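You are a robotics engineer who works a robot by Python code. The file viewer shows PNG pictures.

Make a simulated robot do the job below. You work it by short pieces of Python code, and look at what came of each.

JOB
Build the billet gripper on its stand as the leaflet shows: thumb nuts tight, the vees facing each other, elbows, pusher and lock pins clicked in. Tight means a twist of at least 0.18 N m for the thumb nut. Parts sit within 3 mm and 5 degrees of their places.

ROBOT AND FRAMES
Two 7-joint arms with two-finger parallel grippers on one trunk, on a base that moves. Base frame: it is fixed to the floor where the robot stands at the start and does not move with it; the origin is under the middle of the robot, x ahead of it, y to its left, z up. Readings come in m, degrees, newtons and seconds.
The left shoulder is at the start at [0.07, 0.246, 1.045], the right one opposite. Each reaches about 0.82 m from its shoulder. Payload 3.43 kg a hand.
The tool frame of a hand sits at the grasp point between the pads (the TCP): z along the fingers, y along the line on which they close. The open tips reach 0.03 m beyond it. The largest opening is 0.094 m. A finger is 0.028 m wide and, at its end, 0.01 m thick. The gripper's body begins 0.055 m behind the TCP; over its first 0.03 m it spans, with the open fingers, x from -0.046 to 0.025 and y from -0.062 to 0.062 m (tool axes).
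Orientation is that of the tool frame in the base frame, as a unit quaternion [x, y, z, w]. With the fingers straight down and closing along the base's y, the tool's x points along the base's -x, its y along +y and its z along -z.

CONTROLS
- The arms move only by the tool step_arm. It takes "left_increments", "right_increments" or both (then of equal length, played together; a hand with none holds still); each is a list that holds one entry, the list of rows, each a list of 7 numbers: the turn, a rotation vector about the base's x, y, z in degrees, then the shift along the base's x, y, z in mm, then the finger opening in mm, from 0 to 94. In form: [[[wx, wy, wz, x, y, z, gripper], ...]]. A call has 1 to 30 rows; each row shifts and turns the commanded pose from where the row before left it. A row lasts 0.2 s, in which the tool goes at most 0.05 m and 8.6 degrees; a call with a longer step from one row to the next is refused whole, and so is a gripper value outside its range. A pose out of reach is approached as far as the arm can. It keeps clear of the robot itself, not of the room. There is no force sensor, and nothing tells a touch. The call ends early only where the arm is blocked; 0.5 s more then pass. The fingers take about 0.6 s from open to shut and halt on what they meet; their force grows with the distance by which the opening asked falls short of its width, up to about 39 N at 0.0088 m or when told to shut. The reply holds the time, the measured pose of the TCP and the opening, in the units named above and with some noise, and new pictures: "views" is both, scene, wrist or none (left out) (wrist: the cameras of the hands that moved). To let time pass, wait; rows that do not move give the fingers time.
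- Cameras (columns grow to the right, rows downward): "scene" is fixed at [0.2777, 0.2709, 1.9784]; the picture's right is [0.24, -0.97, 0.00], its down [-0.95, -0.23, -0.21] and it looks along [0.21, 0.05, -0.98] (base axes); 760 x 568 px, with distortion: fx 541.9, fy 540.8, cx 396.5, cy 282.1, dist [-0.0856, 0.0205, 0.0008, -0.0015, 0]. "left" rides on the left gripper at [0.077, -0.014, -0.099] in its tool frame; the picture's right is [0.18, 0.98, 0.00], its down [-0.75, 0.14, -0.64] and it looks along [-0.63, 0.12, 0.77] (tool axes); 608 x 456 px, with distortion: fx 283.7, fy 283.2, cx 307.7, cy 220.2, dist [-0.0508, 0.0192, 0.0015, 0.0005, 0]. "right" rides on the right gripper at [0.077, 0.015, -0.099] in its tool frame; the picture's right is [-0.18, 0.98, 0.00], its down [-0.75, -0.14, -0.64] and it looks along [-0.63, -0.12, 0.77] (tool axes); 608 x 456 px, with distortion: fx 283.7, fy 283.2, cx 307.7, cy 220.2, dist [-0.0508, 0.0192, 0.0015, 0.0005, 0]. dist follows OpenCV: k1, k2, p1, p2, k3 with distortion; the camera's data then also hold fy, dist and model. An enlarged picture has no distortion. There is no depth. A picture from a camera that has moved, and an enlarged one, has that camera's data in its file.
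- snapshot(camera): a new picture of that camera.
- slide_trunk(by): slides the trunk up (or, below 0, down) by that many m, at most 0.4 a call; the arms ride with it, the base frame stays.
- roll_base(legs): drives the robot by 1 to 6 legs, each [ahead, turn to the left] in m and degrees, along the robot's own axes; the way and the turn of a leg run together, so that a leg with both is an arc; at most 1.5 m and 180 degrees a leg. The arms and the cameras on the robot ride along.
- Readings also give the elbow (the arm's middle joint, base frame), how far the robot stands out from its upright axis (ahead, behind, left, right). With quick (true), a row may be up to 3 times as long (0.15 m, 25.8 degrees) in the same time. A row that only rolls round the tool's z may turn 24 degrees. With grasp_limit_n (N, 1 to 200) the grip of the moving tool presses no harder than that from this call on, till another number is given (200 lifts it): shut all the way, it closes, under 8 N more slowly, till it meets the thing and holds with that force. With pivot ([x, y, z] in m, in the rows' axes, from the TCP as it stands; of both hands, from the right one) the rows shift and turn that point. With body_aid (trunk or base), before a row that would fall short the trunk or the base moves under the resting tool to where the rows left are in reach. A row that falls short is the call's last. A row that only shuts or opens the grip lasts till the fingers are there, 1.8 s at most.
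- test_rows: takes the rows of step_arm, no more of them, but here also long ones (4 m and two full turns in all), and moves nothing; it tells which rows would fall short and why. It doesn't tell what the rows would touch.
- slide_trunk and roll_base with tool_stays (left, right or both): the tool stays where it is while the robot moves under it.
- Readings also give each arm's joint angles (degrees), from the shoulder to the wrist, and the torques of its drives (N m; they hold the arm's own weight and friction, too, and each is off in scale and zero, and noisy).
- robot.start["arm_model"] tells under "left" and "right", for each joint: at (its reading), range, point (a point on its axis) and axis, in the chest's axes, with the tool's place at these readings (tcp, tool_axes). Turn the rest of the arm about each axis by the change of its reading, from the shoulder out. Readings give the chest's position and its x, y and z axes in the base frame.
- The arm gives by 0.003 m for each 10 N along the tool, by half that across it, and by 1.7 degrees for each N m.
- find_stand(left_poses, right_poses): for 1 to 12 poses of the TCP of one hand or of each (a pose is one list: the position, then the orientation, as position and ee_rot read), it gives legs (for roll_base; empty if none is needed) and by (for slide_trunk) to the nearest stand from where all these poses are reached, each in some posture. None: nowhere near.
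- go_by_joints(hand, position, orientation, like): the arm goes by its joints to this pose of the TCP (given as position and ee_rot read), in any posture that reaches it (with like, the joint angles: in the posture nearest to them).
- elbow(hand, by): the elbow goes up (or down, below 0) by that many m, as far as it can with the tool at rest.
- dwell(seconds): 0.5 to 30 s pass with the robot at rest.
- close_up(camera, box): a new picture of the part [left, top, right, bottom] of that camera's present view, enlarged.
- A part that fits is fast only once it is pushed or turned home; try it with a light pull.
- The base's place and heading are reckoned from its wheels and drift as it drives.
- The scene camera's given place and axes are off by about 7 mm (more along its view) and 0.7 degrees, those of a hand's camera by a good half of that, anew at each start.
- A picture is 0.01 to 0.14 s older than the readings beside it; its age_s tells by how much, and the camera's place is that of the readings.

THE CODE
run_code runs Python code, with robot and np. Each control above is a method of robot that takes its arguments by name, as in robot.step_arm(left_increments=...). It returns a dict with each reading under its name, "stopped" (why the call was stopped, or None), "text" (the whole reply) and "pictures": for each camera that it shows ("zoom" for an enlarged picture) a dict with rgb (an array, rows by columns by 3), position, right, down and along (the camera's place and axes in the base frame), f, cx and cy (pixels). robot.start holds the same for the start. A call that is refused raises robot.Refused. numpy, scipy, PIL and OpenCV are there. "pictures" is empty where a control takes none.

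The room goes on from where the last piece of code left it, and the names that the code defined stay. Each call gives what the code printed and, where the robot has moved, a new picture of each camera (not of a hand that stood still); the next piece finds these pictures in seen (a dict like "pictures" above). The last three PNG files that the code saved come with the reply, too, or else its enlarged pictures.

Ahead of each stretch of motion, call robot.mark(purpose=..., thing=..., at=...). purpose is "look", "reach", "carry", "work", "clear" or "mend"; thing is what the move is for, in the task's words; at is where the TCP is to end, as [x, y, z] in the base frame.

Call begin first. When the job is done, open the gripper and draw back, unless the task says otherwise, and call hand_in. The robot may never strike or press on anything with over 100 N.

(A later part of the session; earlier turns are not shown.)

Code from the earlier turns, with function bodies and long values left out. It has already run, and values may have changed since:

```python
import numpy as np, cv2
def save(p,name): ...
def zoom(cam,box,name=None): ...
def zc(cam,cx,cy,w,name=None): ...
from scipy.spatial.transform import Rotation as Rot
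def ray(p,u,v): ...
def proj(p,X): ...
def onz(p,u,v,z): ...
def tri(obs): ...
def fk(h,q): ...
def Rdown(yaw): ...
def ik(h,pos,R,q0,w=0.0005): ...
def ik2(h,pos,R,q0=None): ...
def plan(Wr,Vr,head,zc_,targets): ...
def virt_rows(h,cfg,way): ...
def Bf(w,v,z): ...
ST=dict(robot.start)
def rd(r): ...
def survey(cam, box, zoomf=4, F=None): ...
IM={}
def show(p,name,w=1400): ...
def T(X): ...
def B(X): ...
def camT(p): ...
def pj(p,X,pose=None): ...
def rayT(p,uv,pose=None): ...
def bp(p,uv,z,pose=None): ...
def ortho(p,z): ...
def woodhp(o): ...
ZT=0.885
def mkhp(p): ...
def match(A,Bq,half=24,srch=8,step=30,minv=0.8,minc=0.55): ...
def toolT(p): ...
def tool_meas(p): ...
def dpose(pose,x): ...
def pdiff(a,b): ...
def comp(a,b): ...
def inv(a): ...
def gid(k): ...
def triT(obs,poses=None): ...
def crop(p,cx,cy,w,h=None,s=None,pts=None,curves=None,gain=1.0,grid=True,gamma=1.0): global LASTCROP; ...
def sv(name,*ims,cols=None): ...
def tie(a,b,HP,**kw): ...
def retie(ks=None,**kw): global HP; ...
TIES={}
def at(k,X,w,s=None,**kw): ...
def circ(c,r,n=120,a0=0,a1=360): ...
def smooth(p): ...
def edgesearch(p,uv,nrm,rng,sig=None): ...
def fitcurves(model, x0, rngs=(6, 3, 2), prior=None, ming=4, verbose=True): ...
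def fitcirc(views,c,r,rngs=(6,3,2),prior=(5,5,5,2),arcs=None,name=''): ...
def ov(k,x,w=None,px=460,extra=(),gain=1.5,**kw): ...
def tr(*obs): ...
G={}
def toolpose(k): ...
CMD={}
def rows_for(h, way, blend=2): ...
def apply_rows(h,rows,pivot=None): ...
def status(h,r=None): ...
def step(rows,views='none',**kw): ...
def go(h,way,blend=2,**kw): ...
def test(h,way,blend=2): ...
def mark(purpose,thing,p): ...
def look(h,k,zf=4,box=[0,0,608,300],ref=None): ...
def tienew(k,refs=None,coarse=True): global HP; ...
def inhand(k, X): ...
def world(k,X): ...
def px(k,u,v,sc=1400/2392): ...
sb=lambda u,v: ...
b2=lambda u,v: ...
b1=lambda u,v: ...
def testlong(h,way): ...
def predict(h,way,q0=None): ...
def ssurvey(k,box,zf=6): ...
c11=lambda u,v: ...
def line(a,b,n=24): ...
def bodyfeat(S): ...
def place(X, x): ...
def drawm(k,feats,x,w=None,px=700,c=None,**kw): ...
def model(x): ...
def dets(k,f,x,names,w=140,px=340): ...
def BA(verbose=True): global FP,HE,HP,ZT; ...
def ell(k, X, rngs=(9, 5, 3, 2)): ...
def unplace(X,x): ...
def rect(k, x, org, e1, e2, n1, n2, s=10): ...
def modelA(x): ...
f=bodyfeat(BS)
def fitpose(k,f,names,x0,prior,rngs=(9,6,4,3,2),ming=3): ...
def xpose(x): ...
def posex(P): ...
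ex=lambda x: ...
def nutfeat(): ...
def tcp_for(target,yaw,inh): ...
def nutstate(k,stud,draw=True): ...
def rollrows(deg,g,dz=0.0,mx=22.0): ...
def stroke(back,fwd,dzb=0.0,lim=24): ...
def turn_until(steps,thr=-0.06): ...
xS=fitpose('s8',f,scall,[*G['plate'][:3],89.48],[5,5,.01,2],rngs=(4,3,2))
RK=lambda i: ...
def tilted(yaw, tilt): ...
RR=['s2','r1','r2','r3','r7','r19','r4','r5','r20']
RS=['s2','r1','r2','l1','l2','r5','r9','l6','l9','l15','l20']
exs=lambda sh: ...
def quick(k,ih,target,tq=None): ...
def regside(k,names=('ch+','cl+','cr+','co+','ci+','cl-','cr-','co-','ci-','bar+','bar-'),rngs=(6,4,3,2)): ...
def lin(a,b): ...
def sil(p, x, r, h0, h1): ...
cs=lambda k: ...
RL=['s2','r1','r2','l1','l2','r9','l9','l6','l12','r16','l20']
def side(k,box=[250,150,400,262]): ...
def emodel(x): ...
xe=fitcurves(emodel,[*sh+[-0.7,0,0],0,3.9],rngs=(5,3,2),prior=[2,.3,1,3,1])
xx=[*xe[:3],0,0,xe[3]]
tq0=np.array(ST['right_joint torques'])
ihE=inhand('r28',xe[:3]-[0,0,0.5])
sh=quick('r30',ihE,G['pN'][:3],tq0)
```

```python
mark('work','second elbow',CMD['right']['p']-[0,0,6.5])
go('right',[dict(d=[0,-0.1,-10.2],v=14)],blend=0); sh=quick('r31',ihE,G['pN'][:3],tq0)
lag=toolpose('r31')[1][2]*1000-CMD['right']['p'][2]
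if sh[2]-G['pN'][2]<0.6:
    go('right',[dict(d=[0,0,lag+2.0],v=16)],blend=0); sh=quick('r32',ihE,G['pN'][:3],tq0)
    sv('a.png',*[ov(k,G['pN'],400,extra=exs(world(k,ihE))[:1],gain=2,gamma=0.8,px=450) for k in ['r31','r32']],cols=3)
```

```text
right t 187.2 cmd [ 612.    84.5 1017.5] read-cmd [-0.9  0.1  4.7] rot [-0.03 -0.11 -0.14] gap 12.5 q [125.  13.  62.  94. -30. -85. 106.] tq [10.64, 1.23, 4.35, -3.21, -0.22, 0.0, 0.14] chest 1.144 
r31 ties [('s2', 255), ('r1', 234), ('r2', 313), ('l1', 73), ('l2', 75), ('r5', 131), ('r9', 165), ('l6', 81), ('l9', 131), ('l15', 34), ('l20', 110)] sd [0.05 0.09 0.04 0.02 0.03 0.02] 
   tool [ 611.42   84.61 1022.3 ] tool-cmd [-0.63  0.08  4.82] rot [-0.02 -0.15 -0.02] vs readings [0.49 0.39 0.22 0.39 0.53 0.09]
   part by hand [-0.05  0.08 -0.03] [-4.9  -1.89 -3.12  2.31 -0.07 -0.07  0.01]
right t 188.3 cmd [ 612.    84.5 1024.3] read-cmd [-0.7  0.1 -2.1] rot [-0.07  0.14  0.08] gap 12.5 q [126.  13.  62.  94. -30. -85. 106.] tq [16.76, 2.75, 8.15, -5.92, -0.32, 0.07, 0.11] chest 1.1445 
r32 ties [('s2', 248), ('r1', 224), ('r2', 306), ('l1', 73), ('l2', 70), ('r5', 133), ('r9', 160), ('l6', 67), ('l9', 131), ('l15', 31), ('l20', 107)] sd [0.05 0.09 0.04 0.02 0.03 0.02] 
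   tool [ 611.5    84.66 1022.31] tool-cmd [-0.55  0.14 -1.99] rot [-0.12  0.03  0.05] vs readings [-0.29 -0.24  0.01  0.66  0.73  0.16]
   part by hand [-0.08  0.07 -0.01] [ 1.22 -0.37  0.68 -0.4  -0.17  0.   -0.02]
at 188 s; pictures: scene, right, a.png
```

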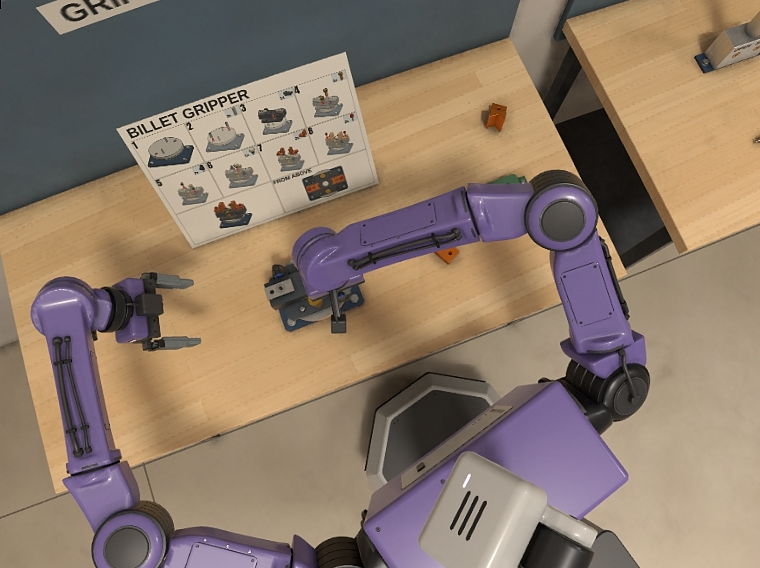

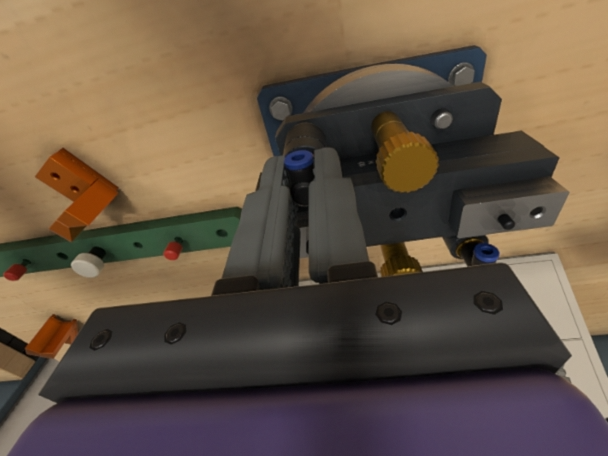

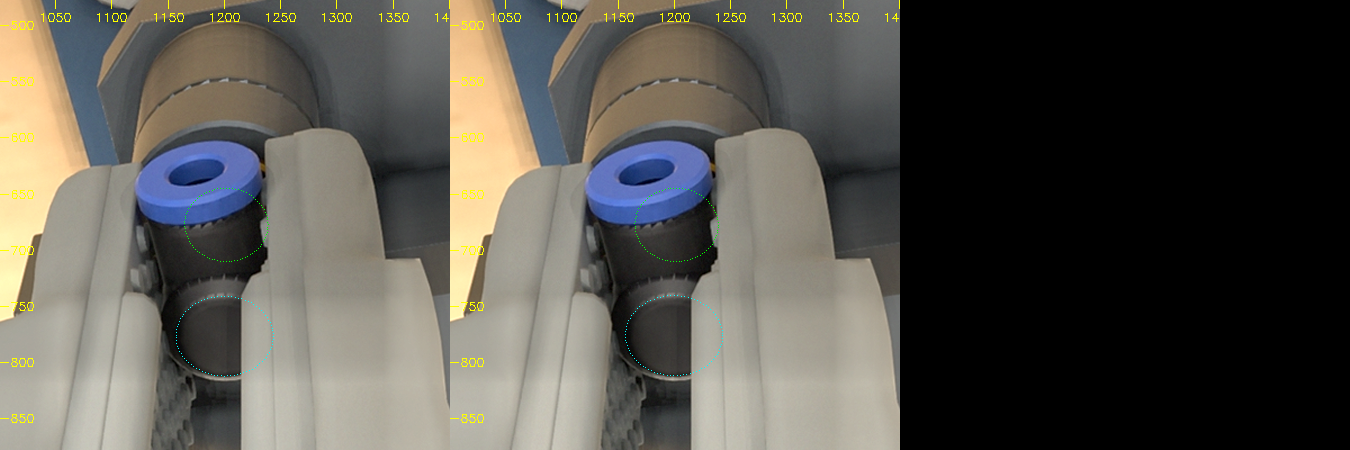

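```python
mark('clear','second elbow',CMD['right']['p']+[0,0,30])
step({'right':[[0,0,0,0,0,0,24]]})
mark('reach','pusher',[716.9,-178.4,944])
way=[dict(d=[0,0,30],v=110),dict(p=[650,0,1050],v=200,g=32),dict(p=[714,-170,1005],v=200,g=40),dict(p=[717.1,-178.4,985],v=100),dict(p=[717.1,-178.4,943.3],v=60)]
test('right',way); go('right',way)
look('right','r33'); tienew('r33',refs=RR+['r26','s3_rack'])
G['pu']=fitcirc(['r1','r2','r3','r7','r19','s3_rack','r20','r33'],G['pu'][:3],14,rngs=(3,2),name='pusher'); print(inhand('r33',G['pu'][:3]))
sv('a.png',ov('r33',G['pu'],450,extra=[[*RK(3),8],G['pu']-[0,0,8,0]],gain=1.3,px=600))
```

```text
right t 188.9 cmd [ 612.    84.5 1024.3] read-cmd [-0.4 -1.7 -0.7] rot [ 0.   -0.    0.08] gap 24.3 q [126.  13.  62.  94. -30. -86. 106.] tq [16.17, 2.12, 7.7, -5.85, -0.07, -0.03, 0.16] chest 1.1447 
15 every row is in reach
right t 192.3 cmd [ 717.1 -178.4  943.3] read-cmd [-2.7 -1.9  0.4] rot [ 0.   -0.    0.08] gap 39.6 q [122.  54.  49. 104. -50. -86.  80.] tq [14.43, -2.9, 8.77, -3.06, -0.16, 0.07, 0.2] chest 1.1447 
r33 ties [('s2', 92), ('r1', 144), ('r2', 151), ('r3', 45), ('r7', 103), ('r19', 120), ('r4', 21), ('r5', 61), ('r20', 77), ('r26', 44), ('s3_rack', 28)] sd [0.08 0.22 0.08 0.04 0.03 0.04] 
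   tool [ 714.42 -179.96  944.33] tool-cmd [-2.68 -1.56  1.03] rot [0.01 0.02 0.1 ] vs readings [ 0.04  0.76 -0.08  0.44  0.06  0.6 ]
pusher   fit [ 716.93 -178.4   922.71   14.06] n 450 med 0.34 inl 0.77
[-2.5015  1.5765 21.6157]
at 192 s; pictures: scene, right, a.png
```

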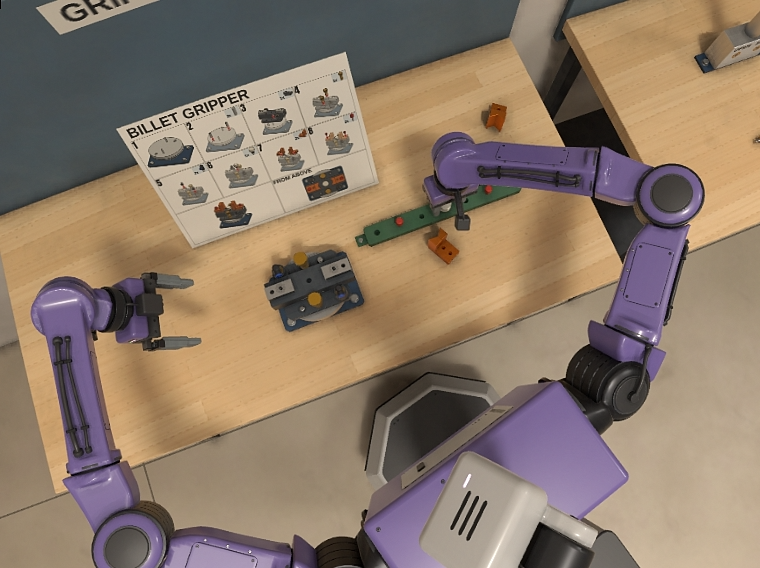

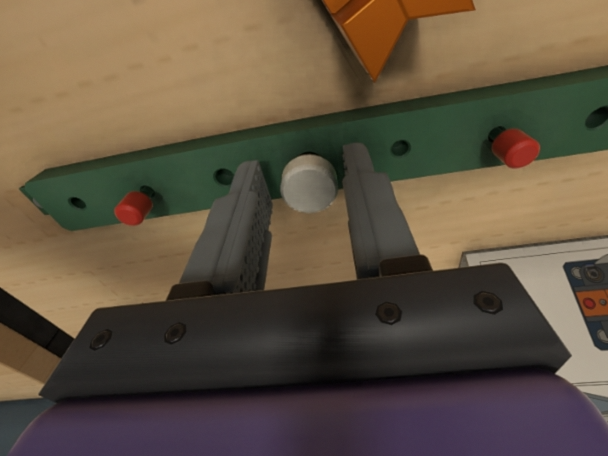

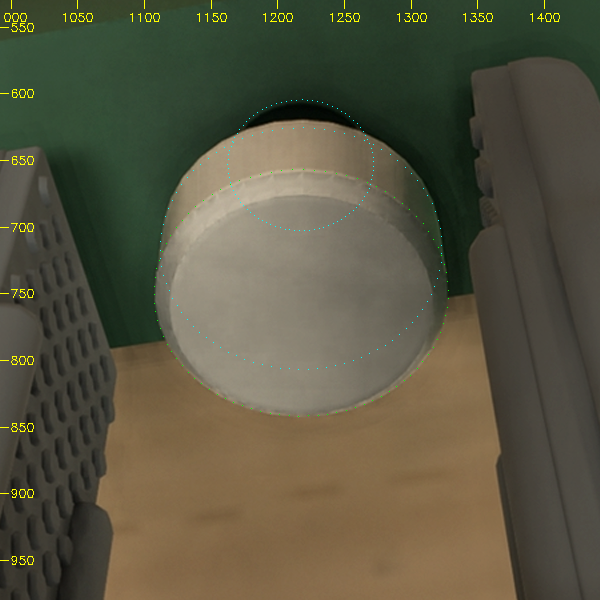

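```python
RR3=RR+['r26','s3_rack','r33']
go('right',[dict(d=[1.3,0.8,-0.6],t=0.4,g=34)],blend=0)
look('right','r34'); tienew('r34',refs=RR3); e=inhand('r34',G['pu'][:3]); print(e)
if abs(e[1])<0.9 and abs(e[0])<2:
    step({'right':[[0,0,0,0,0,0,0]]})
    look('right','r35'); tienew('r35',refs=RR3)
    PF={'top':circ([0,0,26.2],14.05,70)}
    xp=fitpose('r35',PF,['top'],[*G['pu'][:2],896.5,0],[2,2,.01,.01],rngs=(6,3,2)); print(inhand('r35',xp[:3]),inhand('r35',[*G['pu'][:2],896.5]))
    sv('a.png',drawm('r35',PF,xp,w=450,gain=1.3,px=600))
```

```text
right t 193.1 cmd [ 718.4 -177.6  942.7] read-cmd [-2.3 -0.9  1. ] rot [0.03 0.11 0.08] gap 34.4 q [122.  54.  49. 104. -50. -86.  80.] tq [14.44, -3.72, 9.16, -3.65, -0.11, 0.08, 0.17] chest 1.1447 
r34 ties [('s2', 88), ('r1', 128), ('r2', 141), ('r3', 42), ('r7', 96), ('r19', 119), ('r4', 14), ('r5', 52), ('r20', 78), ('r26', 31), ('s3_rack', 22), ('r33', 152)] sd [0.08 0.23 0.08 0.04 0.04 0.04] 
   tool [ 715.93 -178.42  943.68] tool-cmd [-2.47 -0.82  0.98] rot [0.04 0.04 0.08] vs readings [-0.41 -1.15 -0.27  0.12  0.09 -0.14]
[-1.0145  0.0128 20.9671]
right t 193.7 cmd [ 718.4 -177.6  942.7] read-cmd [-2.1 -0.5  0.6] rot [0.03 0.11 0.08] gap 26.6 q [122.  54.  49. 104. -50. -86.  80.] tq [15.05, -3.29, 9.04, -3.38, -0.1, -0.02, 0.15] chest 1.1447 
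r35 ties [('s2', 91), ('r1', 129), ('r2', 142), ('r3', 40), ('r7', 104), ('r19', 124), ('r4', 15), ('r5', 52), ('r20', 82), ('r26', 30), ('s3_rack', 19), ('r33', 151)] sd [0.08 0.23 0.08 0.04 0.04 0.04] 
   tool [ 716.09 -177.98  943.27] tool-cmd [-2.31 -0.38  0.57] rot [0.04 0.05 0.09] vs readings [-0.45 -1.17 -0.24  0.16  0.14 -0.14]
   fit [ 716.98 -177.99  896.5     0.  ] n 66 med 0.29 inl 0.79
[-0.9221 -0.0371 46.768 ] [-0.873  -0.4452 46.7679]
at 194 s; pictures: scene, right, a.png
```

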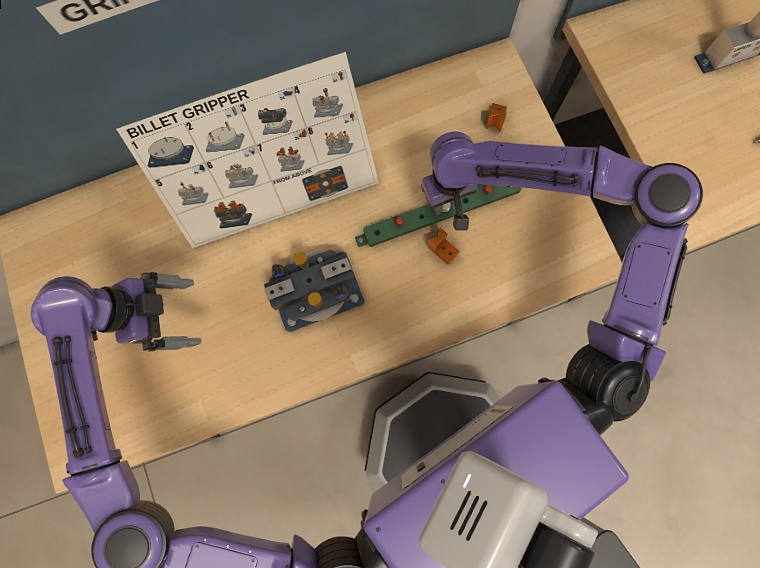

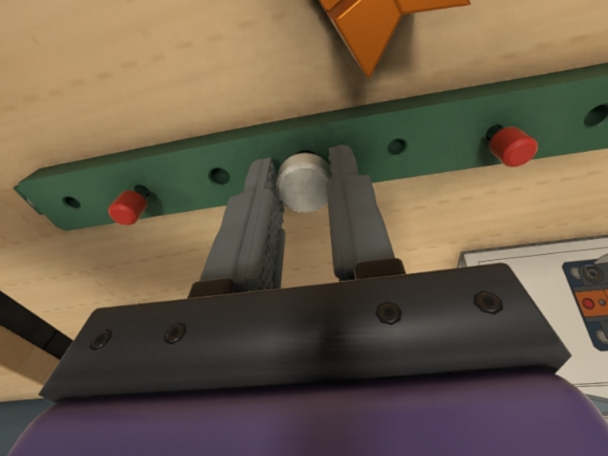

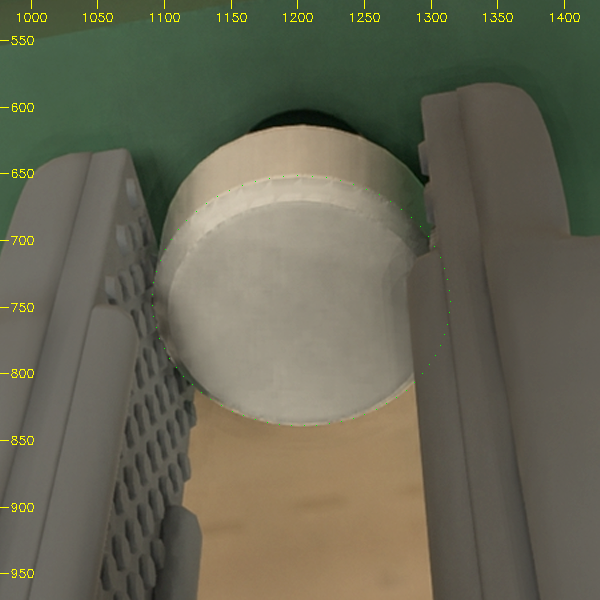

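```python
ihP=np.array([-0.9,-0.1,46.8])
G['ctr']=fitcirc(['l9','l12','l15','l16','l19','r22','r28','s8'],place([0,0,46],xS),5.08,rngs=(3,2),name='ctr')
pT=tcp_for(G['ctr'][:3]+[0,0,16],-0.55,ihP); print(pT)
way=[dict(d=[-0.8,0,24],v=60),dict(p=[700,-100,1060],v=170),dict(p=[pT[0]+1,pT[1]-8,1080],v=200),dict(p=[pT[0]+0.4,pT[1],1070],v=60),dict(p=pT+[0.4,0,0],v=40)]
test('right',way)
mark('carry','pusher',pT-[0,0,16])
go('right',way)
look('right','r36'); tienew('r36',refs=RS+['r28'])
sh=world('r36',ihP); print(sh-G['ctr'][:3]); side('v6')
exp=lambda sh:[[*(sh+[0,0,26.2]),14.05],[*sh,8],[*(sh-[0,0,11]),4]]
sv('a.png',ov('r36',G['ctr'],450,extra=exp(sh),gain=1.5,gamma=0.8,px=700),ov('v6',G['ctr'],300,extra=exp(sh),gain=2,gamma=0.8,px=700))
```

```text
ctr   fit [650.62 132.18 985.36   5.1 ] n 437 med 0.19 inl 0.9
[ 649.7161  132.2915 1048.1615]
18 every row is in reach
right t 197.9 cmd [ 650.1  132.3 1048.2] read-cmd [-0.3 -1.  -0.2] rot [0.03 0.11 0.08] gap 26.6 q [123.   3.  63.  75. -23. -93. 102.] tq [18.17, 4.0, 7.08, -5.85, -0.15, 0.08, 0.19] chest 1.1438 
r36 ties [('s2', 330), ('r1', 279), ('r2', 401), ('l1', 212), ('l2', 243), ('r5', 238), ('r9', 240), ('l6', 170), ('l9', 152), ('l15', 108), ('l20', 142), ('r28', 328)] sd [0.04 0.07 0.03 0.02 0.03 0.02] 
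   tool [ 649.77  131.92 1048.72] tool-cmd [-0.35 -0.37  0.56] rot [0.04 0.08 0.11] vs readings [ 0.7  -0.43 -0.16  0.88 -0.23  0.78]
[-0.011  -0.3342 16.5584]
lx ties [('s2', 473), ('r1', 130), ('r2', 245), ('l1', 165), ('l2', 192), ('r9', 161), ('l9', 172), ('l6', 184), ('l12', 154), ('r16', 135), ('l20', 515)] sd [0.05 0.06 0.04 0.02 0.02 0.02] 
   tool [ 655.17  352.5  1079.71] tool-cmd [ 0.17  2.5  -0.29] rot [-0.07  0.03 -0.09] vs readings [-0.17 -0.25 -1.57  0.56  0.81 -0.02]
   left cam moved [-0.47 -0.11 -0.22  0.41 -0.06  0.21]
at 198 s; pictures: scene, right, a.png
```

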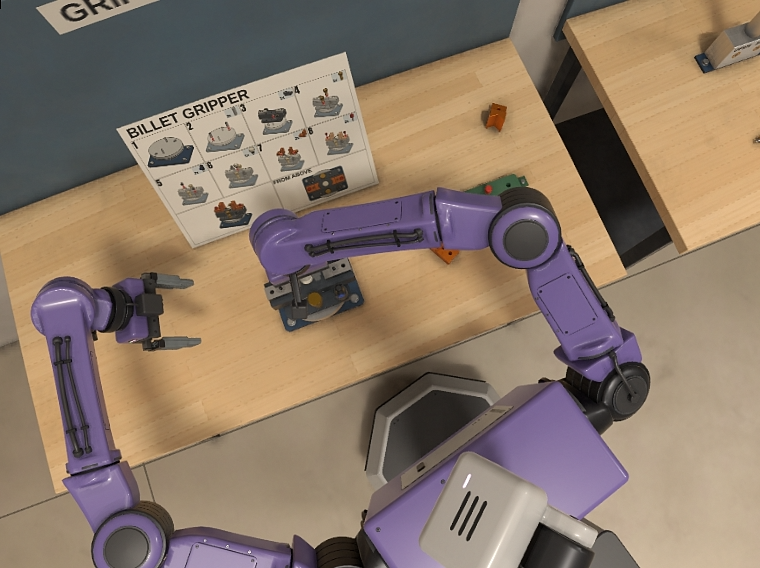

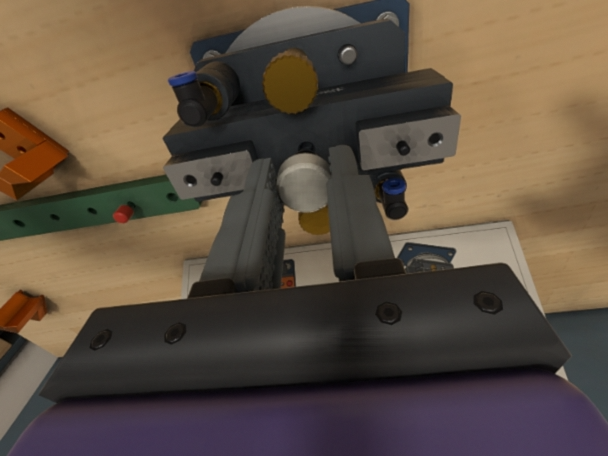

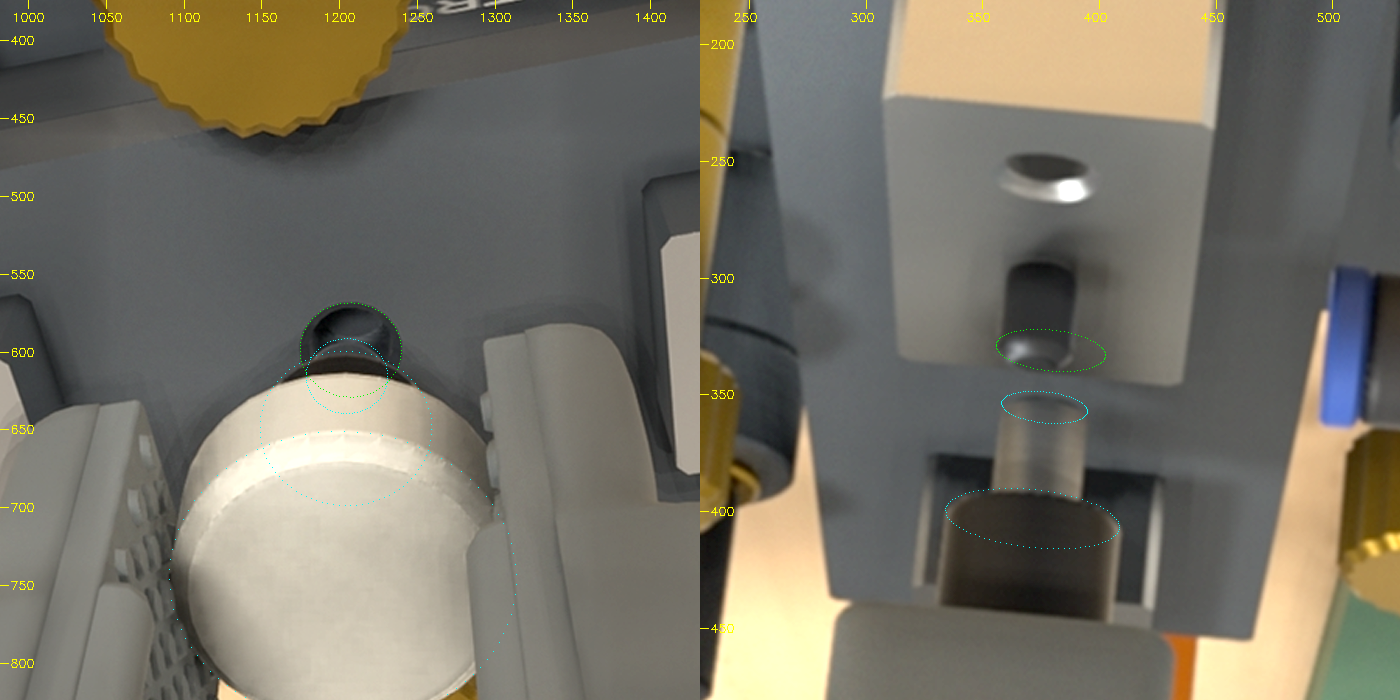

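```python
def click(pre,ih,tgt,first,corr,name,press=3.8):
    tq0=np.array(ST['right_joint torques'])
    go('right',[dict(d=[corr[0],corr[1],-first],v=16)],blend=1); sh=quick(pre+'a',ih,tgt,tq0)
    lag=toolpose(pre+'a')[1][2]*1000-CMD['right']['p'][2]
    if lag>2.6: print('caught'); return sh
    mark('work',name,CMD['right']['p']-[0,0,sh[2]-tgt[2]])
    e=(tgt-sh)[:2]*0.6
    go('right',[dict(d=[e[0],e[1],-(sh[2]-tgt[2])-press],v=14)],blend=0); sh=quick(pre+'b',ih,tgt,tq0)
    lag=toolpose(pre+'b')[1][2]*1000-CMD['right']['p'][2]
    if sh[2]-tgt[2]<0.6:
        go('right',[dict(d=[0,0,lag+2.2],v=16)],blend=0); sh=quick(pre+'c',ih,tgt,tq0)
    return sh
sh=click('r37',ihP,G['ctr'][:3],9.5,[0,0.15],'pusher'); side('v7')
k=[k for k in IM if k.startswith('r37')][-1]
sv('a.png',ov(k,G['ctr'],450,extra=exp(sh)[:2],gain=1.5,gamma=0.8,px=700),ov('v7',G['ctr'],300,extra=exp(sh)[:2],gain=2,gamma=0.8,px=700))
```

```text
right t 199.0 cmd [ 650.1  132.4 1038.7] read-cmd [ 0.6 -0.7 -0.4] rot [0.03 0.11 0.08] gap 26.6 q [122.   3.  62.  75. -24. -92. 101.] tq [17.23, 4.12, 7.14, -5.93, -0.19, -0.03, 0.11] chest 1.1438 
r37a ties [('s2', 300), ('r1', 264), ('r2', 366), ('l1', 192), ('l2', 224), ('r5', 231), ('r9', 225), ('l6', 155), ('l9', 142), ('l15', 99), ('l20', 129)] sd [0.04 0.08 0.04 0.02 0.03 0.02] 
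   tool [ 649.99  132.1  1039.08] tool-cmd [-0.13 -0.34  0.42] rot [0.03 0.12 0.08] vs readings [-0.35  0.84 -0.15  0.01  0.5   0.02]
   part by hand [ 0.17 -0.16  6.92] [-0.94  0.12  0.06 -0.08 -0.04 -0.11 -0.08]
right t 200.1 cmd [ 650.   132.5 1027.9] read-cmd [-0.2  0.5  4.7] rot [ 0.11 -0.03 -0.03] gap 26.6 q [122.   2.  62.  75. -25. -90. 101.] tq [12.12, 1.42, 4.01, -3.76, 0.07, -0.16, 0.11] chest 1.1458 
r37b ties [('s2', 275), ('r1', 251), ('r2', 351), ('l1', 182), ('l2', 214), ('r5', 225), ('r9', 212), ('l6', 146), ('l9', 134), ('l15', 93), ('l20', 127)] sd [0.04 0.08 0.04 0.02 0.03 0.02] 
   tool [ 649.69  132.2  1032.4 ] tool-cmd [-0.33 -0.34  4.46] rot [ 0.11 -0.02  0.09] vs readings [-0.45 -0.11  1.38  0.44 -0.47  0.38]
   part by hand [-0.01 -0.    0.24] [-6.05 -2.58 -3.07  2.09  0.22 -0.24 -0.08]
right t 201.0 cmd [ 650.   132.5 1034.6] read-cmd [-0.2  0.6 -2. ] rot [ 0.11 -0.03 -0.03] gap 26.6 q [122.   3.  61.  76. -24. -90. 101.] tq [19.16, 4.52, 7.25, -6.09, -0.03, -0.17, 0.13] chest 1.1444 
r37c ties [('s2', 274), ('r1', 252), ('r2', 347), ('l1', 178), ('l2', 205), ('r5', 228), ('r9', 216), ('l6', 147), ('l9', 132), ('l15', 90), ('l20', 122)] sd [0.04 0.08 0.04 0.02 0.03 0.02] 
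   tool [ 649.75  132.2  1032.43] tool-cmd [-0.27 -0.34 -2.17] rot [0.06 0.06 0.1 ] vs readings [-0.9   0.53  1.52  0.45 -0.54  0.4 ]
   part by hand [-0.02 -0.04  0.27] [ 0.99  0.52  0.17 -0.24  0.12 -0.25 -0.06]
lx ties [('s2', 497), ('r1', 138), ('r2', 255), ('l1', 160), ('l2', 198), ('r9', 165), ('l9', 175), ('l6', 183), ('l12', 156), ('r16', 144), ('l20', 562)] sd [0.04 0.06 0.04 0.02 0.02 0.02] 
   tool [ 655.43  353.01 1079.34] tool-cmd [ 0.43  3.01 -0.66] rot [-0.1   0.06 -0.08] vs readings [-0.44 -0.09  1.42  0.2   0.2  -0.3 ]
   left cam moved [-0.98  0.38 -0.01  0.67  0.47 -0.22]
at 201 s; pictures: scene, right, a.png
```

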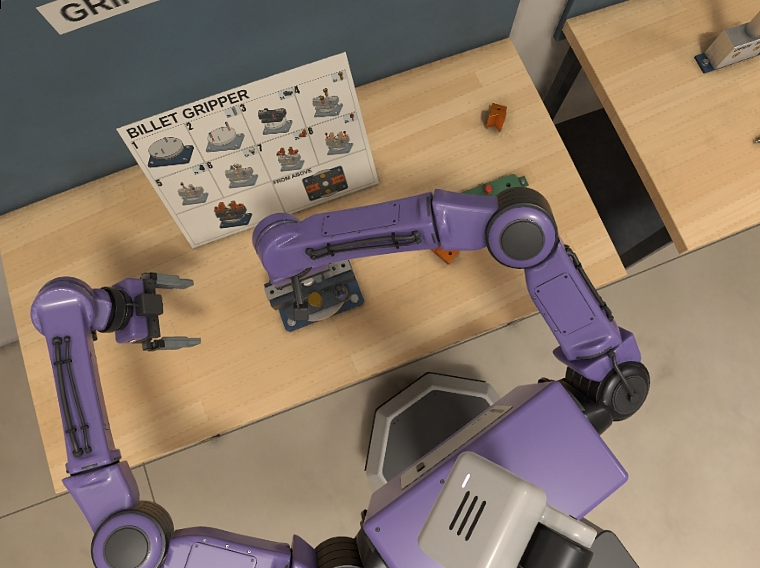

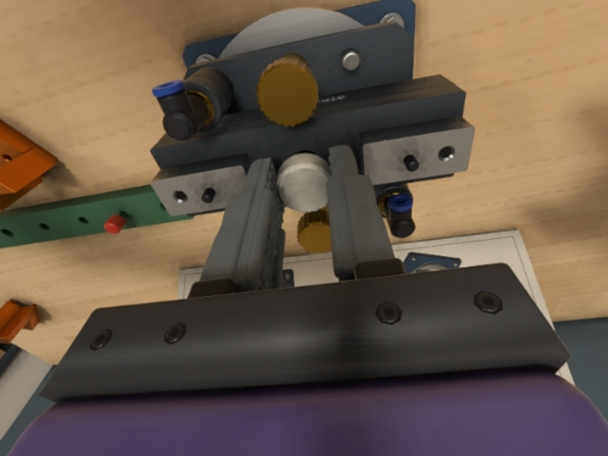

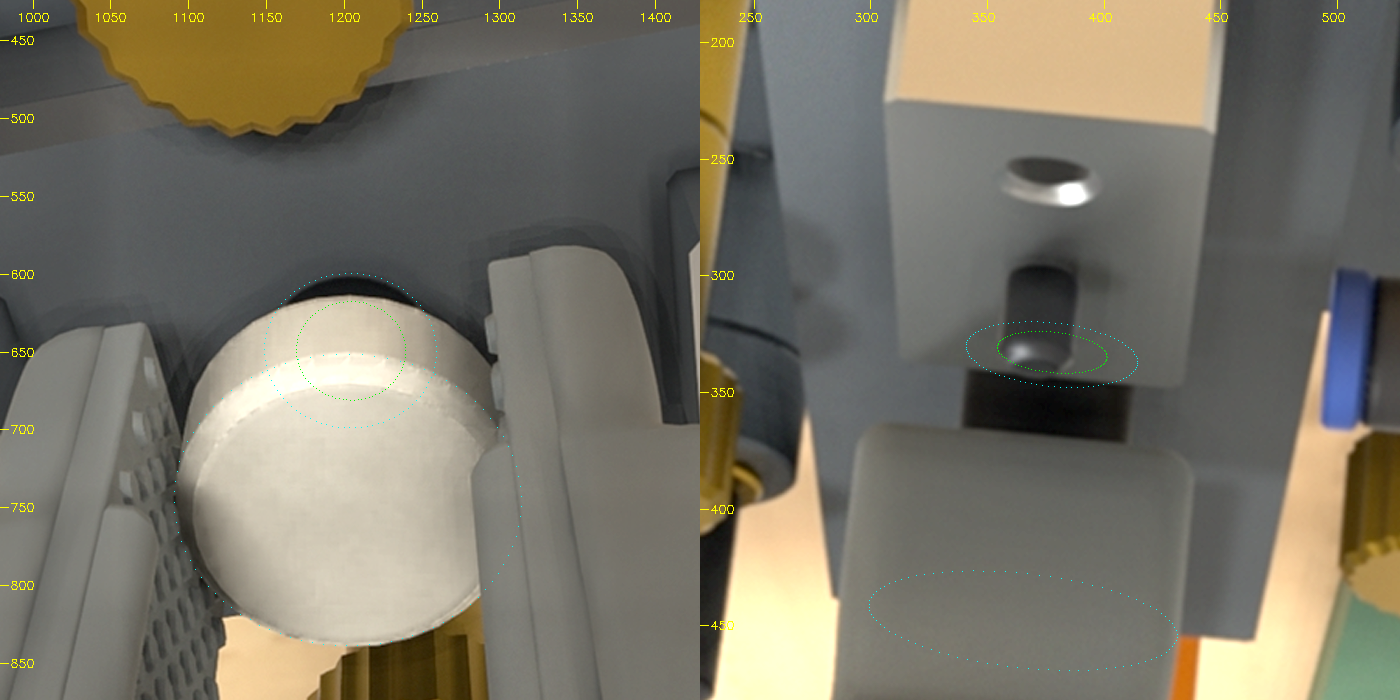

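```python
J0=np.array([640,-140,905])*1e-3
sv('a.png',*[at(k,J0,w,s=600/w,gain=1.5,gamma=0.85) for k,w in [('r1',400),('r28',400),('s3_rack',240)]])
sv('b.png',*[at(k,J0,w,s=600/w,gain=1.5,gamma=0.85) for k,w in [('r2',300),('r15',500),('r31',420)]])
```

```text
at 201 s; pictures: a.png, b.png
```

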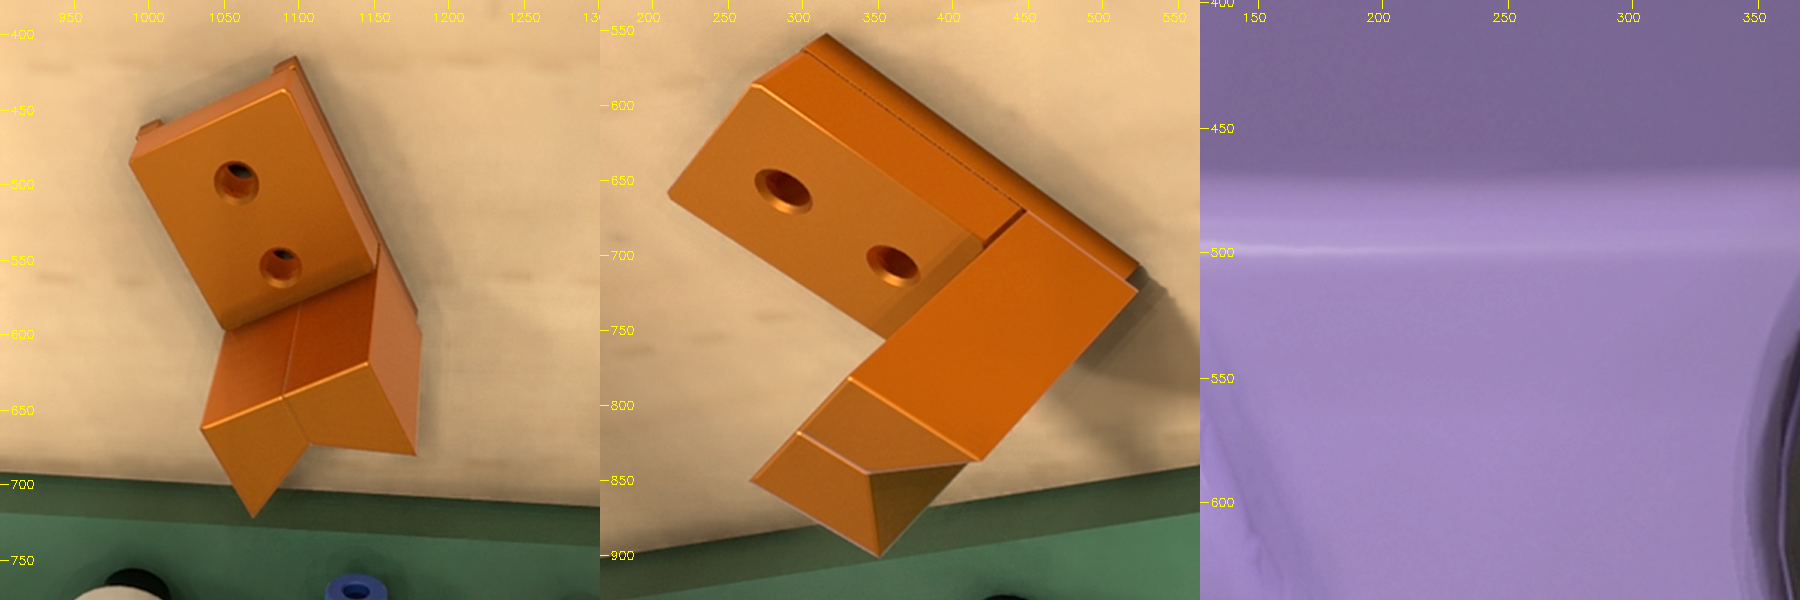

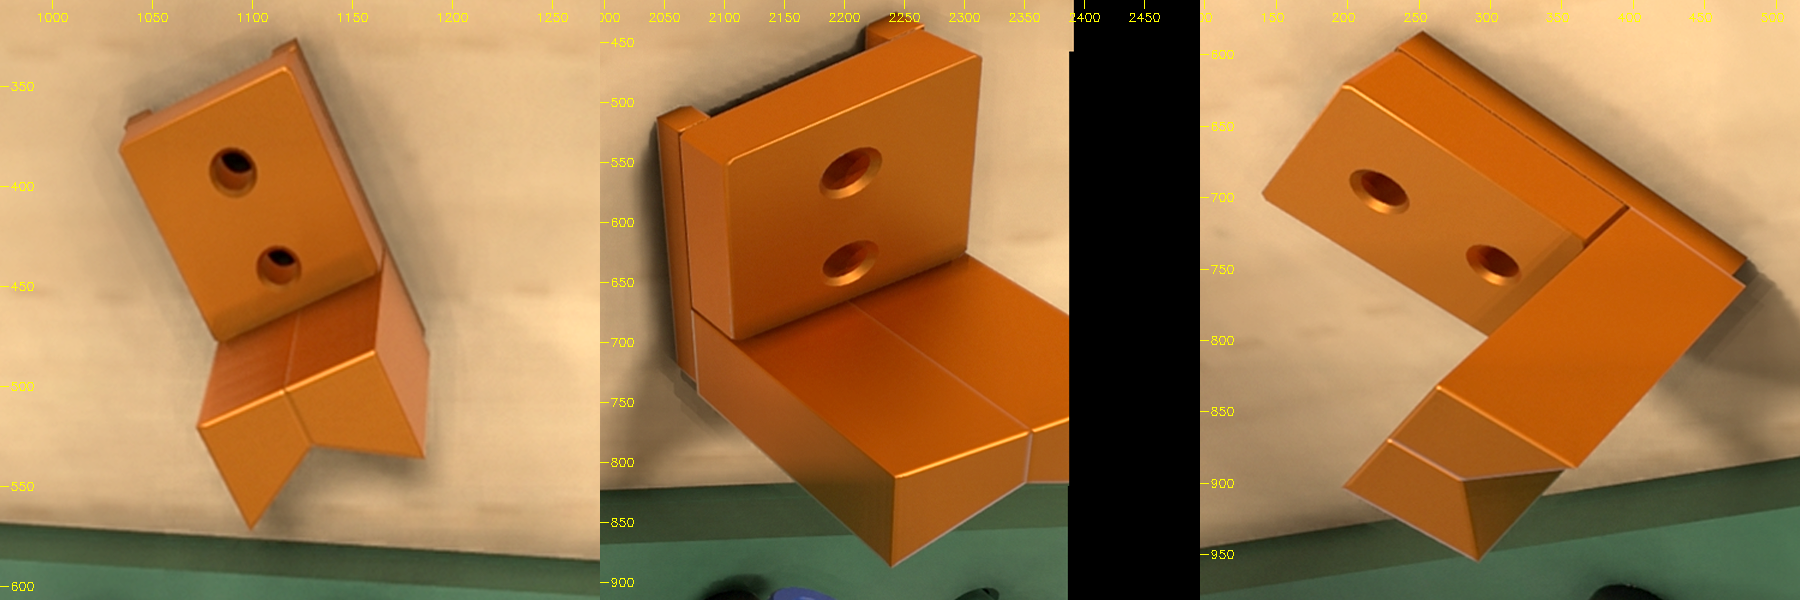

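```python
def cp(k,X,w,px,off=0):
    c=pj(IM[k],X); x0,y0=int(c[0]-w/2),int(c[1]-w/2); s=px/w
    return lambda u,v:(k,x0+(u-off)/s,y0+v/s)
a1=cp('r1',J0,400,600); a28=cp('r28',J0,400,600,600); a2=cp('r2',J0,300,600); a15=cp('r15',J0,500,600,600); a31=cp('r31',J0,420,600,1200)
JF={}
JF['h1']=tr(a1(237,182),a28(783,191),a2(233,172),a15(850,172),a31(1379,191))
JF['h2']=tr(a1(281,266),a28(893,266),a2(279,265),a15(850,262),a31(1492,264))
JF['footL']=tr(a1(287,89),a28(755,82),a2(288,66),a15(982,54),a31(1343,85))
JF['footR']=tr(a1(128,163),a28(666,194),a2(119,151),a15(727,163),a31(1261,195))
JF['topbackL']=tr(a1(368,363),a28(849,377),a2(374,350),a31(1438,387))
JF['topbackR']=tr(a1(201,429),a28(750,480),a2(198,427),a15(893,476),a31(1343,487))
JF['tipL']=tr(a1(416,456),a28(981,461),a2(425,458),a31(1578,468))
JF['tipR']=tr(a1(253,518),a28(880,557),a2(250,530),a15(892,567),a31(1479,562))
JF['vee']=tr(a1(309,443),a28(869,473),a2(310,444),a15(1026,481),a31(1463,479))
JF['railL']=tr(a1(296,56),a28(826,33),a2(297,38),a31(1423,31))
JF['railLtop']=tr(a1(293,68),a28(804,49),a31(1398,48))
JF['upL']=tr(a1(378,243),a28(1027,210),a2(384,247),a31(1629,207))
ax=JF['h2']-JF['h1']; ax[2]=0; ax/=np.linalg.norm(ax); v=(JF['tipL']+JF['tipR'])/2-(JF['footL']+JF['footR'])/2; print(np.degrees(np.arctan2(ax[1],ax[0])),np.degrees(np.arctan2(v[1],v[0])))
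xJ=np.array([*JF['h2'][:2],ZT*1000,np.degrees(np.arctan2(v[1],v[0]))])
for k,v in JF.items(): print(k,unplace(v,xJ).round(1))
```

```text
tri [ 620.7  -152.36  897.34] [0.14 0.08 0.03 0.07 0.02]
tri [ 636.64 -144.35  897.48] [0.06 0.25 0.37 0.08 0.09]
tri [ 603.02 -142.66  897.43] [0.09 0.14 0.11 0.08 0.25]
tri [ 617.93 -172.3   897.25] [0.26 0.4  0.4  0.05 0.29]
tri [ 636.94 -125.61  935.4 ] [0.06 0.02 0.18 0.16]
tri [ 651.8  -155.8   935.09] [0.15 0.14 0.21 0.23 0.13]
tri [ 655.18 -116.42  935.38] [0.06 0.11 0.13 0.19]
tri [ 670.16 -146.78  935.32] [0.06 0.05 0.18 0.06 0.14]
tri [ 653.86 -136.08  935.16] [0.18 0.23 0.29 0.18 0.16]
tri [ 602.67 -142.38  879.64] [0.08 0.06 0.08 0.06]
tri [ 602.94 -142.5   885.45] [0.16 0.08 0.08]
tri [ 636.28 -125.91  885.27] [0.21 0.26 0.34 0.25]
26.679718037832316 26.37289349849279
h1 [-17.8  -0.1  17.9]
h2 [ 0.   0.  18.1]
footL [-29.4  16.4  18. ]
footR [-29.2 -16.7  17.8]
topbackL [ 8.6 16.7 56. ]
topbackR [  8.5 -17.   55.7]
tipL [29.  16.8 56. ]
tipR [ 29.  -17.1  55.9]
vee [19.1 -0.2 55.8]
railL [-29.6  16.9   0.2]
railLtop [-29.4  16.6   6.1]
upL [ 7.9 16.7  5.9]
at 201 s; pictures: none, as the robot has not moved
```

```python
JS=dict(hw=16.8,fx=-29.4,bx=8.5,tx=29.0,vx=19.1,fz=18.0,tz=55.9,hr=4.2,hd=18.0)
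def jawfeat(S):
    hw,fx,bx,tx,vx,fz,tz=[S[k] for k in ('hw','fx','bx','tx','vx','fz','tz')]
    F_={'h1':circ([-S['hd'],0,fz],S['hr'],36),'h2':circ([0,0,fz],S['hr'],36),'fe':line([fx,-hw+2,fz],[fx,hw-2,fz],16),'tb':line([bx,-hw+2,tz],[bx,hw-2,tz],16)}
    for s,n in((1,'L'),(-1,'R')):
        F_['f'+n]=line([fx+2,s*hw,fz],[bx-3,s*hw,fz],18); F_['t'+n]=line([bx+1.5,s*hw,tz],[tx-2,s*hw,tz],12)
        a=np.array([vx,0,tz]); b=np.array([tx,s*hw,tz]); F_['v'+n]=line(a+(b-a)*.1,a+(b-a)*.9,14)
        F_['r'+n]=line([fx+2,s*hw,0.2],[tx-5,s*hw,0.2],18); F_['e'+n]=line([tx,s*hw,9],[tx,s*hw,tz-3],18)
    return F_
jk=list(JS)
vj=[('r1',['h1','h2','fe','tb','fR','tR','tL','vL','vR','rL']),('r2',['h1','h2','fe','tb','fR','tR','tL','vL','vR']),('r28',['h1','h2','fe','fR','tR','tL','vL','vR','rL','eL']),('r15',['h1','h2','fe','fL','tb','tR','rR']),('r31',['h1','h2','fe','fR','tR','tL','vL','vR','rL','eL'])]
def jm(x):
    F_=jawfeat(dict(zip(jk,x[3:]))); return [(IM[k],None,place(F_[n],[x[0],x[1],ZT*1000,x[2]])*1e-3) for k,ns in vj for n in ns]
x=fitcurves(jm,np.r_[xJ[[0,1,3]],[JS[k] for k in jk]],rngs=(3,2,2),prior=[2,2,2]+[1]*len(jk),ming=2.5)
JS=dict(zip(jk,x[3:])); JFt=jawfeat(JS); xJ=np.array([x[0],x[1],ZT*1000,x[2]])
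pG=place([17,0,61],xJ); print(pG)
way=[dict(d=[0,0,30],v=110),dict(p=[651,-20,1058],v=200,g=46,yaw=12),dict(p=[pG[0]+0.5,pG[1]+6,1012],v=170,g=52,yaw=xJ[3]),dict(p=[pG[0]+0.5,pG[1],990],v=100),dict(p=pG+[0.5,0,-0.5],v=60,g=46)]
test('right',way)
mark('clear','pusher',CMD['right']['p']+[0,0,30])
step({'right':[[0,0,0,0,0,0,38]]})
mark('reach','first vee jaw',pG)
go('right',way)
RJ=['s2','r1','r2','r19','r28','r13','r15','r33','r5']
look('right','r38'); tienew('r38',refs=RJ)
xj=fitpose('r38',JFt,['h1','h2','fe','tb','fR','fL','vL','vR'],xJ,[3,3,.01,2],rngs=(6,3,2),ming=2.5); print(inhand('r38',place([17,0,61],xj)))
sv('a.png',drawm('r38',JFt,xj,px=800,gain=1.3))
```

```text
fit [ 636.94 -144.38   26.35   16.98  -29.7     7.96   28.71   18.85   18.03   55.85    4.16   18.02] n 889 med 0.22 inl 0.84
[ 652.1737 -136.8337  940.3986]
17 every row is in reach
right t 201.5 cmd [ 650.   132.5 1034.6] read-cmd [ 0.  -1.4 -0.6] rot [ 0.11 -0.03 -0.03] gap 38.5 q [122.   3.  61.  76. -24. -91. 101.] tq [17.19, 3.26, 7.12, -6.21, -0.03, -0.05, 0.16] chest 1.1459 
right t 205.5 cmd [ 652.7 -136.8  939.9] read-cmd [-1.6 -1.8 -0.4] rot [ 0.23 -0.02 -0.08] gap 46.8 q [120.  55.  53. 117. -54. -86.  68.] tq [13.52, -2.24, 8.86, -2.82, -0.1, 0.02, 0.15] chest 1.1455 
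r38 ties [('s2', 83), ('r1', 101), ('r2', 124), ('r19', 65), ('r28', 132), ('r13', 30), ('r15', 24), ('r33', 30), ('r5', 57)] sd [0.24 0.23 0.11 0.03 0.06 0.04] 
   tool [ 651.51 -137.54  939.84] tool-cmd [-1.16 -0.7  -0.06] rot [ 0.21 -0.02 -0.04] vs readings [ 0.28 -0.03 -0.99  0.56  1.09  0.24]
   fit [ 637.   -144.43  879.4    26.65] n 164 med 0.55 inl 0.53
[-0.9373  0.3554 -0.559 ]
at 206 s; pictures: scene, right, a.png
```

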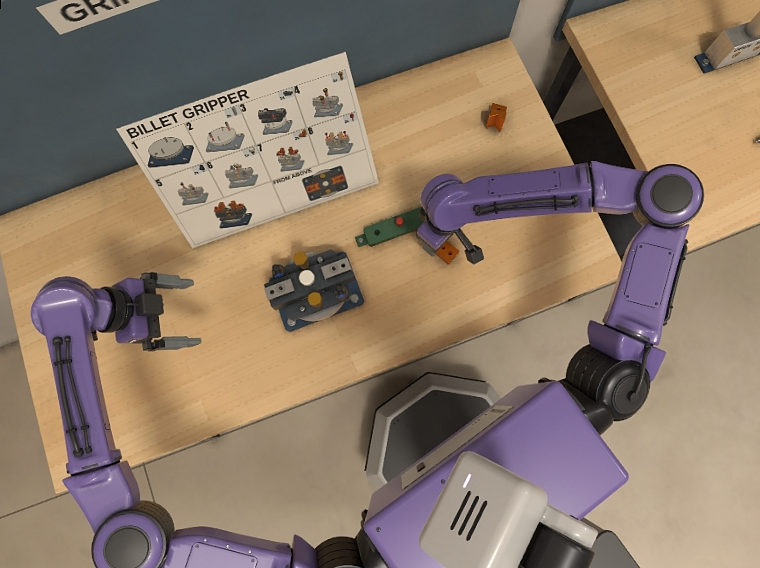

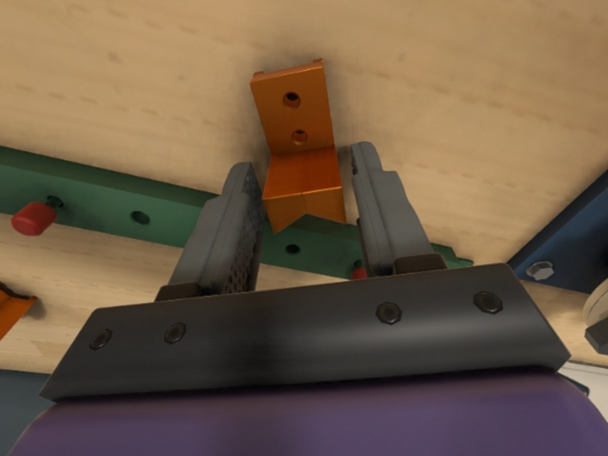

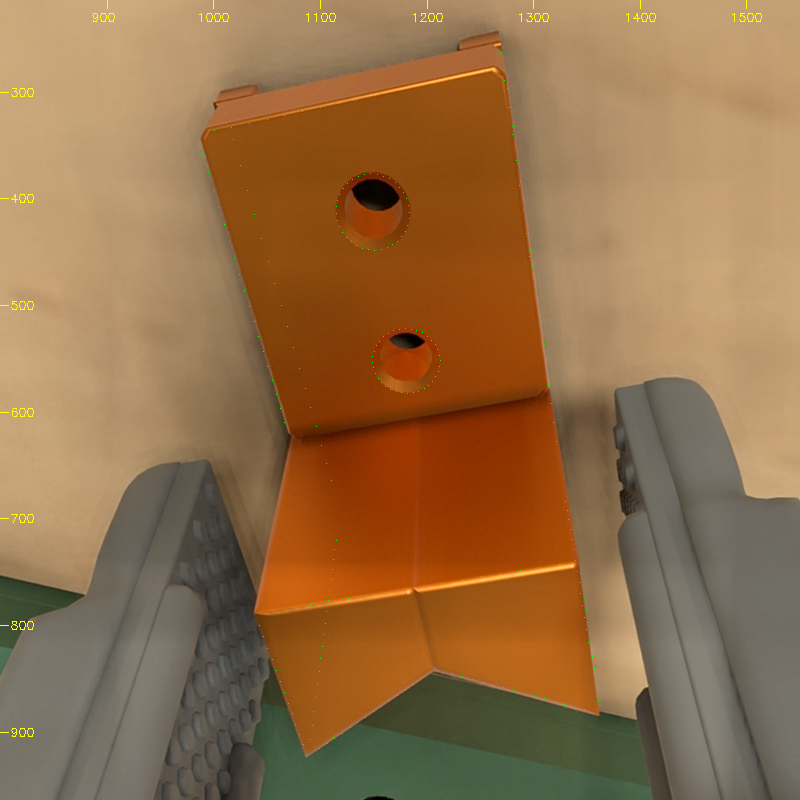

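```python
for nm_,a_ in [('pinR',-52),('pinL',52)]:
    def pm(x):
        xx=[*place([x[0],x[1],60],xS),0]
        return [(IM[k],None,L*1e-3) for k in ['r22','r36','l15','l19','v7','l12'] for L in sil(IM[k],xx,x[2],2,7)]
    print(nm_,end=''); fitcurves(pm,[a_,0,3],rngs=(4,2),prior=[1,1,1])
sv('b.png',*[ov(k,[*place([52,0,60+9],xS),3],w,extra=[[*place([52,0,60],xS),3]],gain=2,px=400) for k,w in [('v7',120),('r36',200),('l15',150)]])
step({'right':[[0,0,0,0,0,0,0]]})
look('right','r39'); tienew('r39',refs=RJ+['r38'])
JN=['h1','h2','fe','tb','fR','fL','vL','vR']
xj=fitpose('r39',JFt,JN,xJ,[3,3,.01,2],rngs=(6,3,2),ming=2.5); JinH=comp(inv(toolpose('r39')),xpose(xj)); print(JinH[1]*1000)
def tool_for(x,inH):
    R,t=comp(xpose(x),inv(inH)); return R,t*1000
xJR=np.r_[place([-52,0,54],xS),xS[3]]
Rt,pT=tool_for(xJR+[0,0,13,0],JinH); print(pT,Rot.from_matrix(Rt@Rdown(0).T).as_rotvec(degrees=True))
yT=Rot.from_matrix(Rt@Rdown(0).T).as_rotvec(degrees=True)[2]
way=[dict(d=[0,0,30],v=80),dict(p=[651,-70,1065],yaw=50,v=160),dict(p=[pT[0],pT[1]-8,1088],yaw=yT-2,v=150),dict(p=[pT[0],pT[1],1080],yaw=yT,v=50),dict(p=pT,v=35)]
test('right',way)
```

```text
pinR   fit [-52.16  -0.07   2.91] n 115 med 0.22 inl 0.92
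pinL   fit [51.93  0.02  2.89] n 171 med 0.3 inl 0.75
right t 206.4 cmd [ 652.7 -136.8  939.9] read-cmd [-0.6 -0.   0.6] rot [ 0.21 -0.24 -0.13] gap 33.4 q [119.  56.  55. 117. -55. -87.  68.] tq [11.85, -2.15, 7.78, -2.01, 0.13, -0.1, 0.22] chest 1.1454 
r39 ties [('s2', 98), ('r1', 111), ('r2', 140), ('r19', 72), ('r28', 153), ('r13', 31), ('r15', 23), ('r33', 31), ('r5', 75), ('r38', 160)] sd [0.16 0.18 0.09 0.03 0.04 0.03] 
   tool [ 651.35 -137.58  941.06] tool-cmd [-1.32 -0.75  1.16] rot [ 0.19 -0.29 -0.07] vs readings [-0.55 -0.31  0.23  0.23 -0.73  0.52]
   fit [ 637.06 -144.66  879.4    25.66] n 126 med 0.57 inl 0.6
[16.3251 -0.0637 61.565 ]
[ 650.0972   96.1875 1067.9803] [ 0.3017 -0.2389 90.0839]
16 every row is in reach
at 206 s; pictures: scene, right, b.png
```

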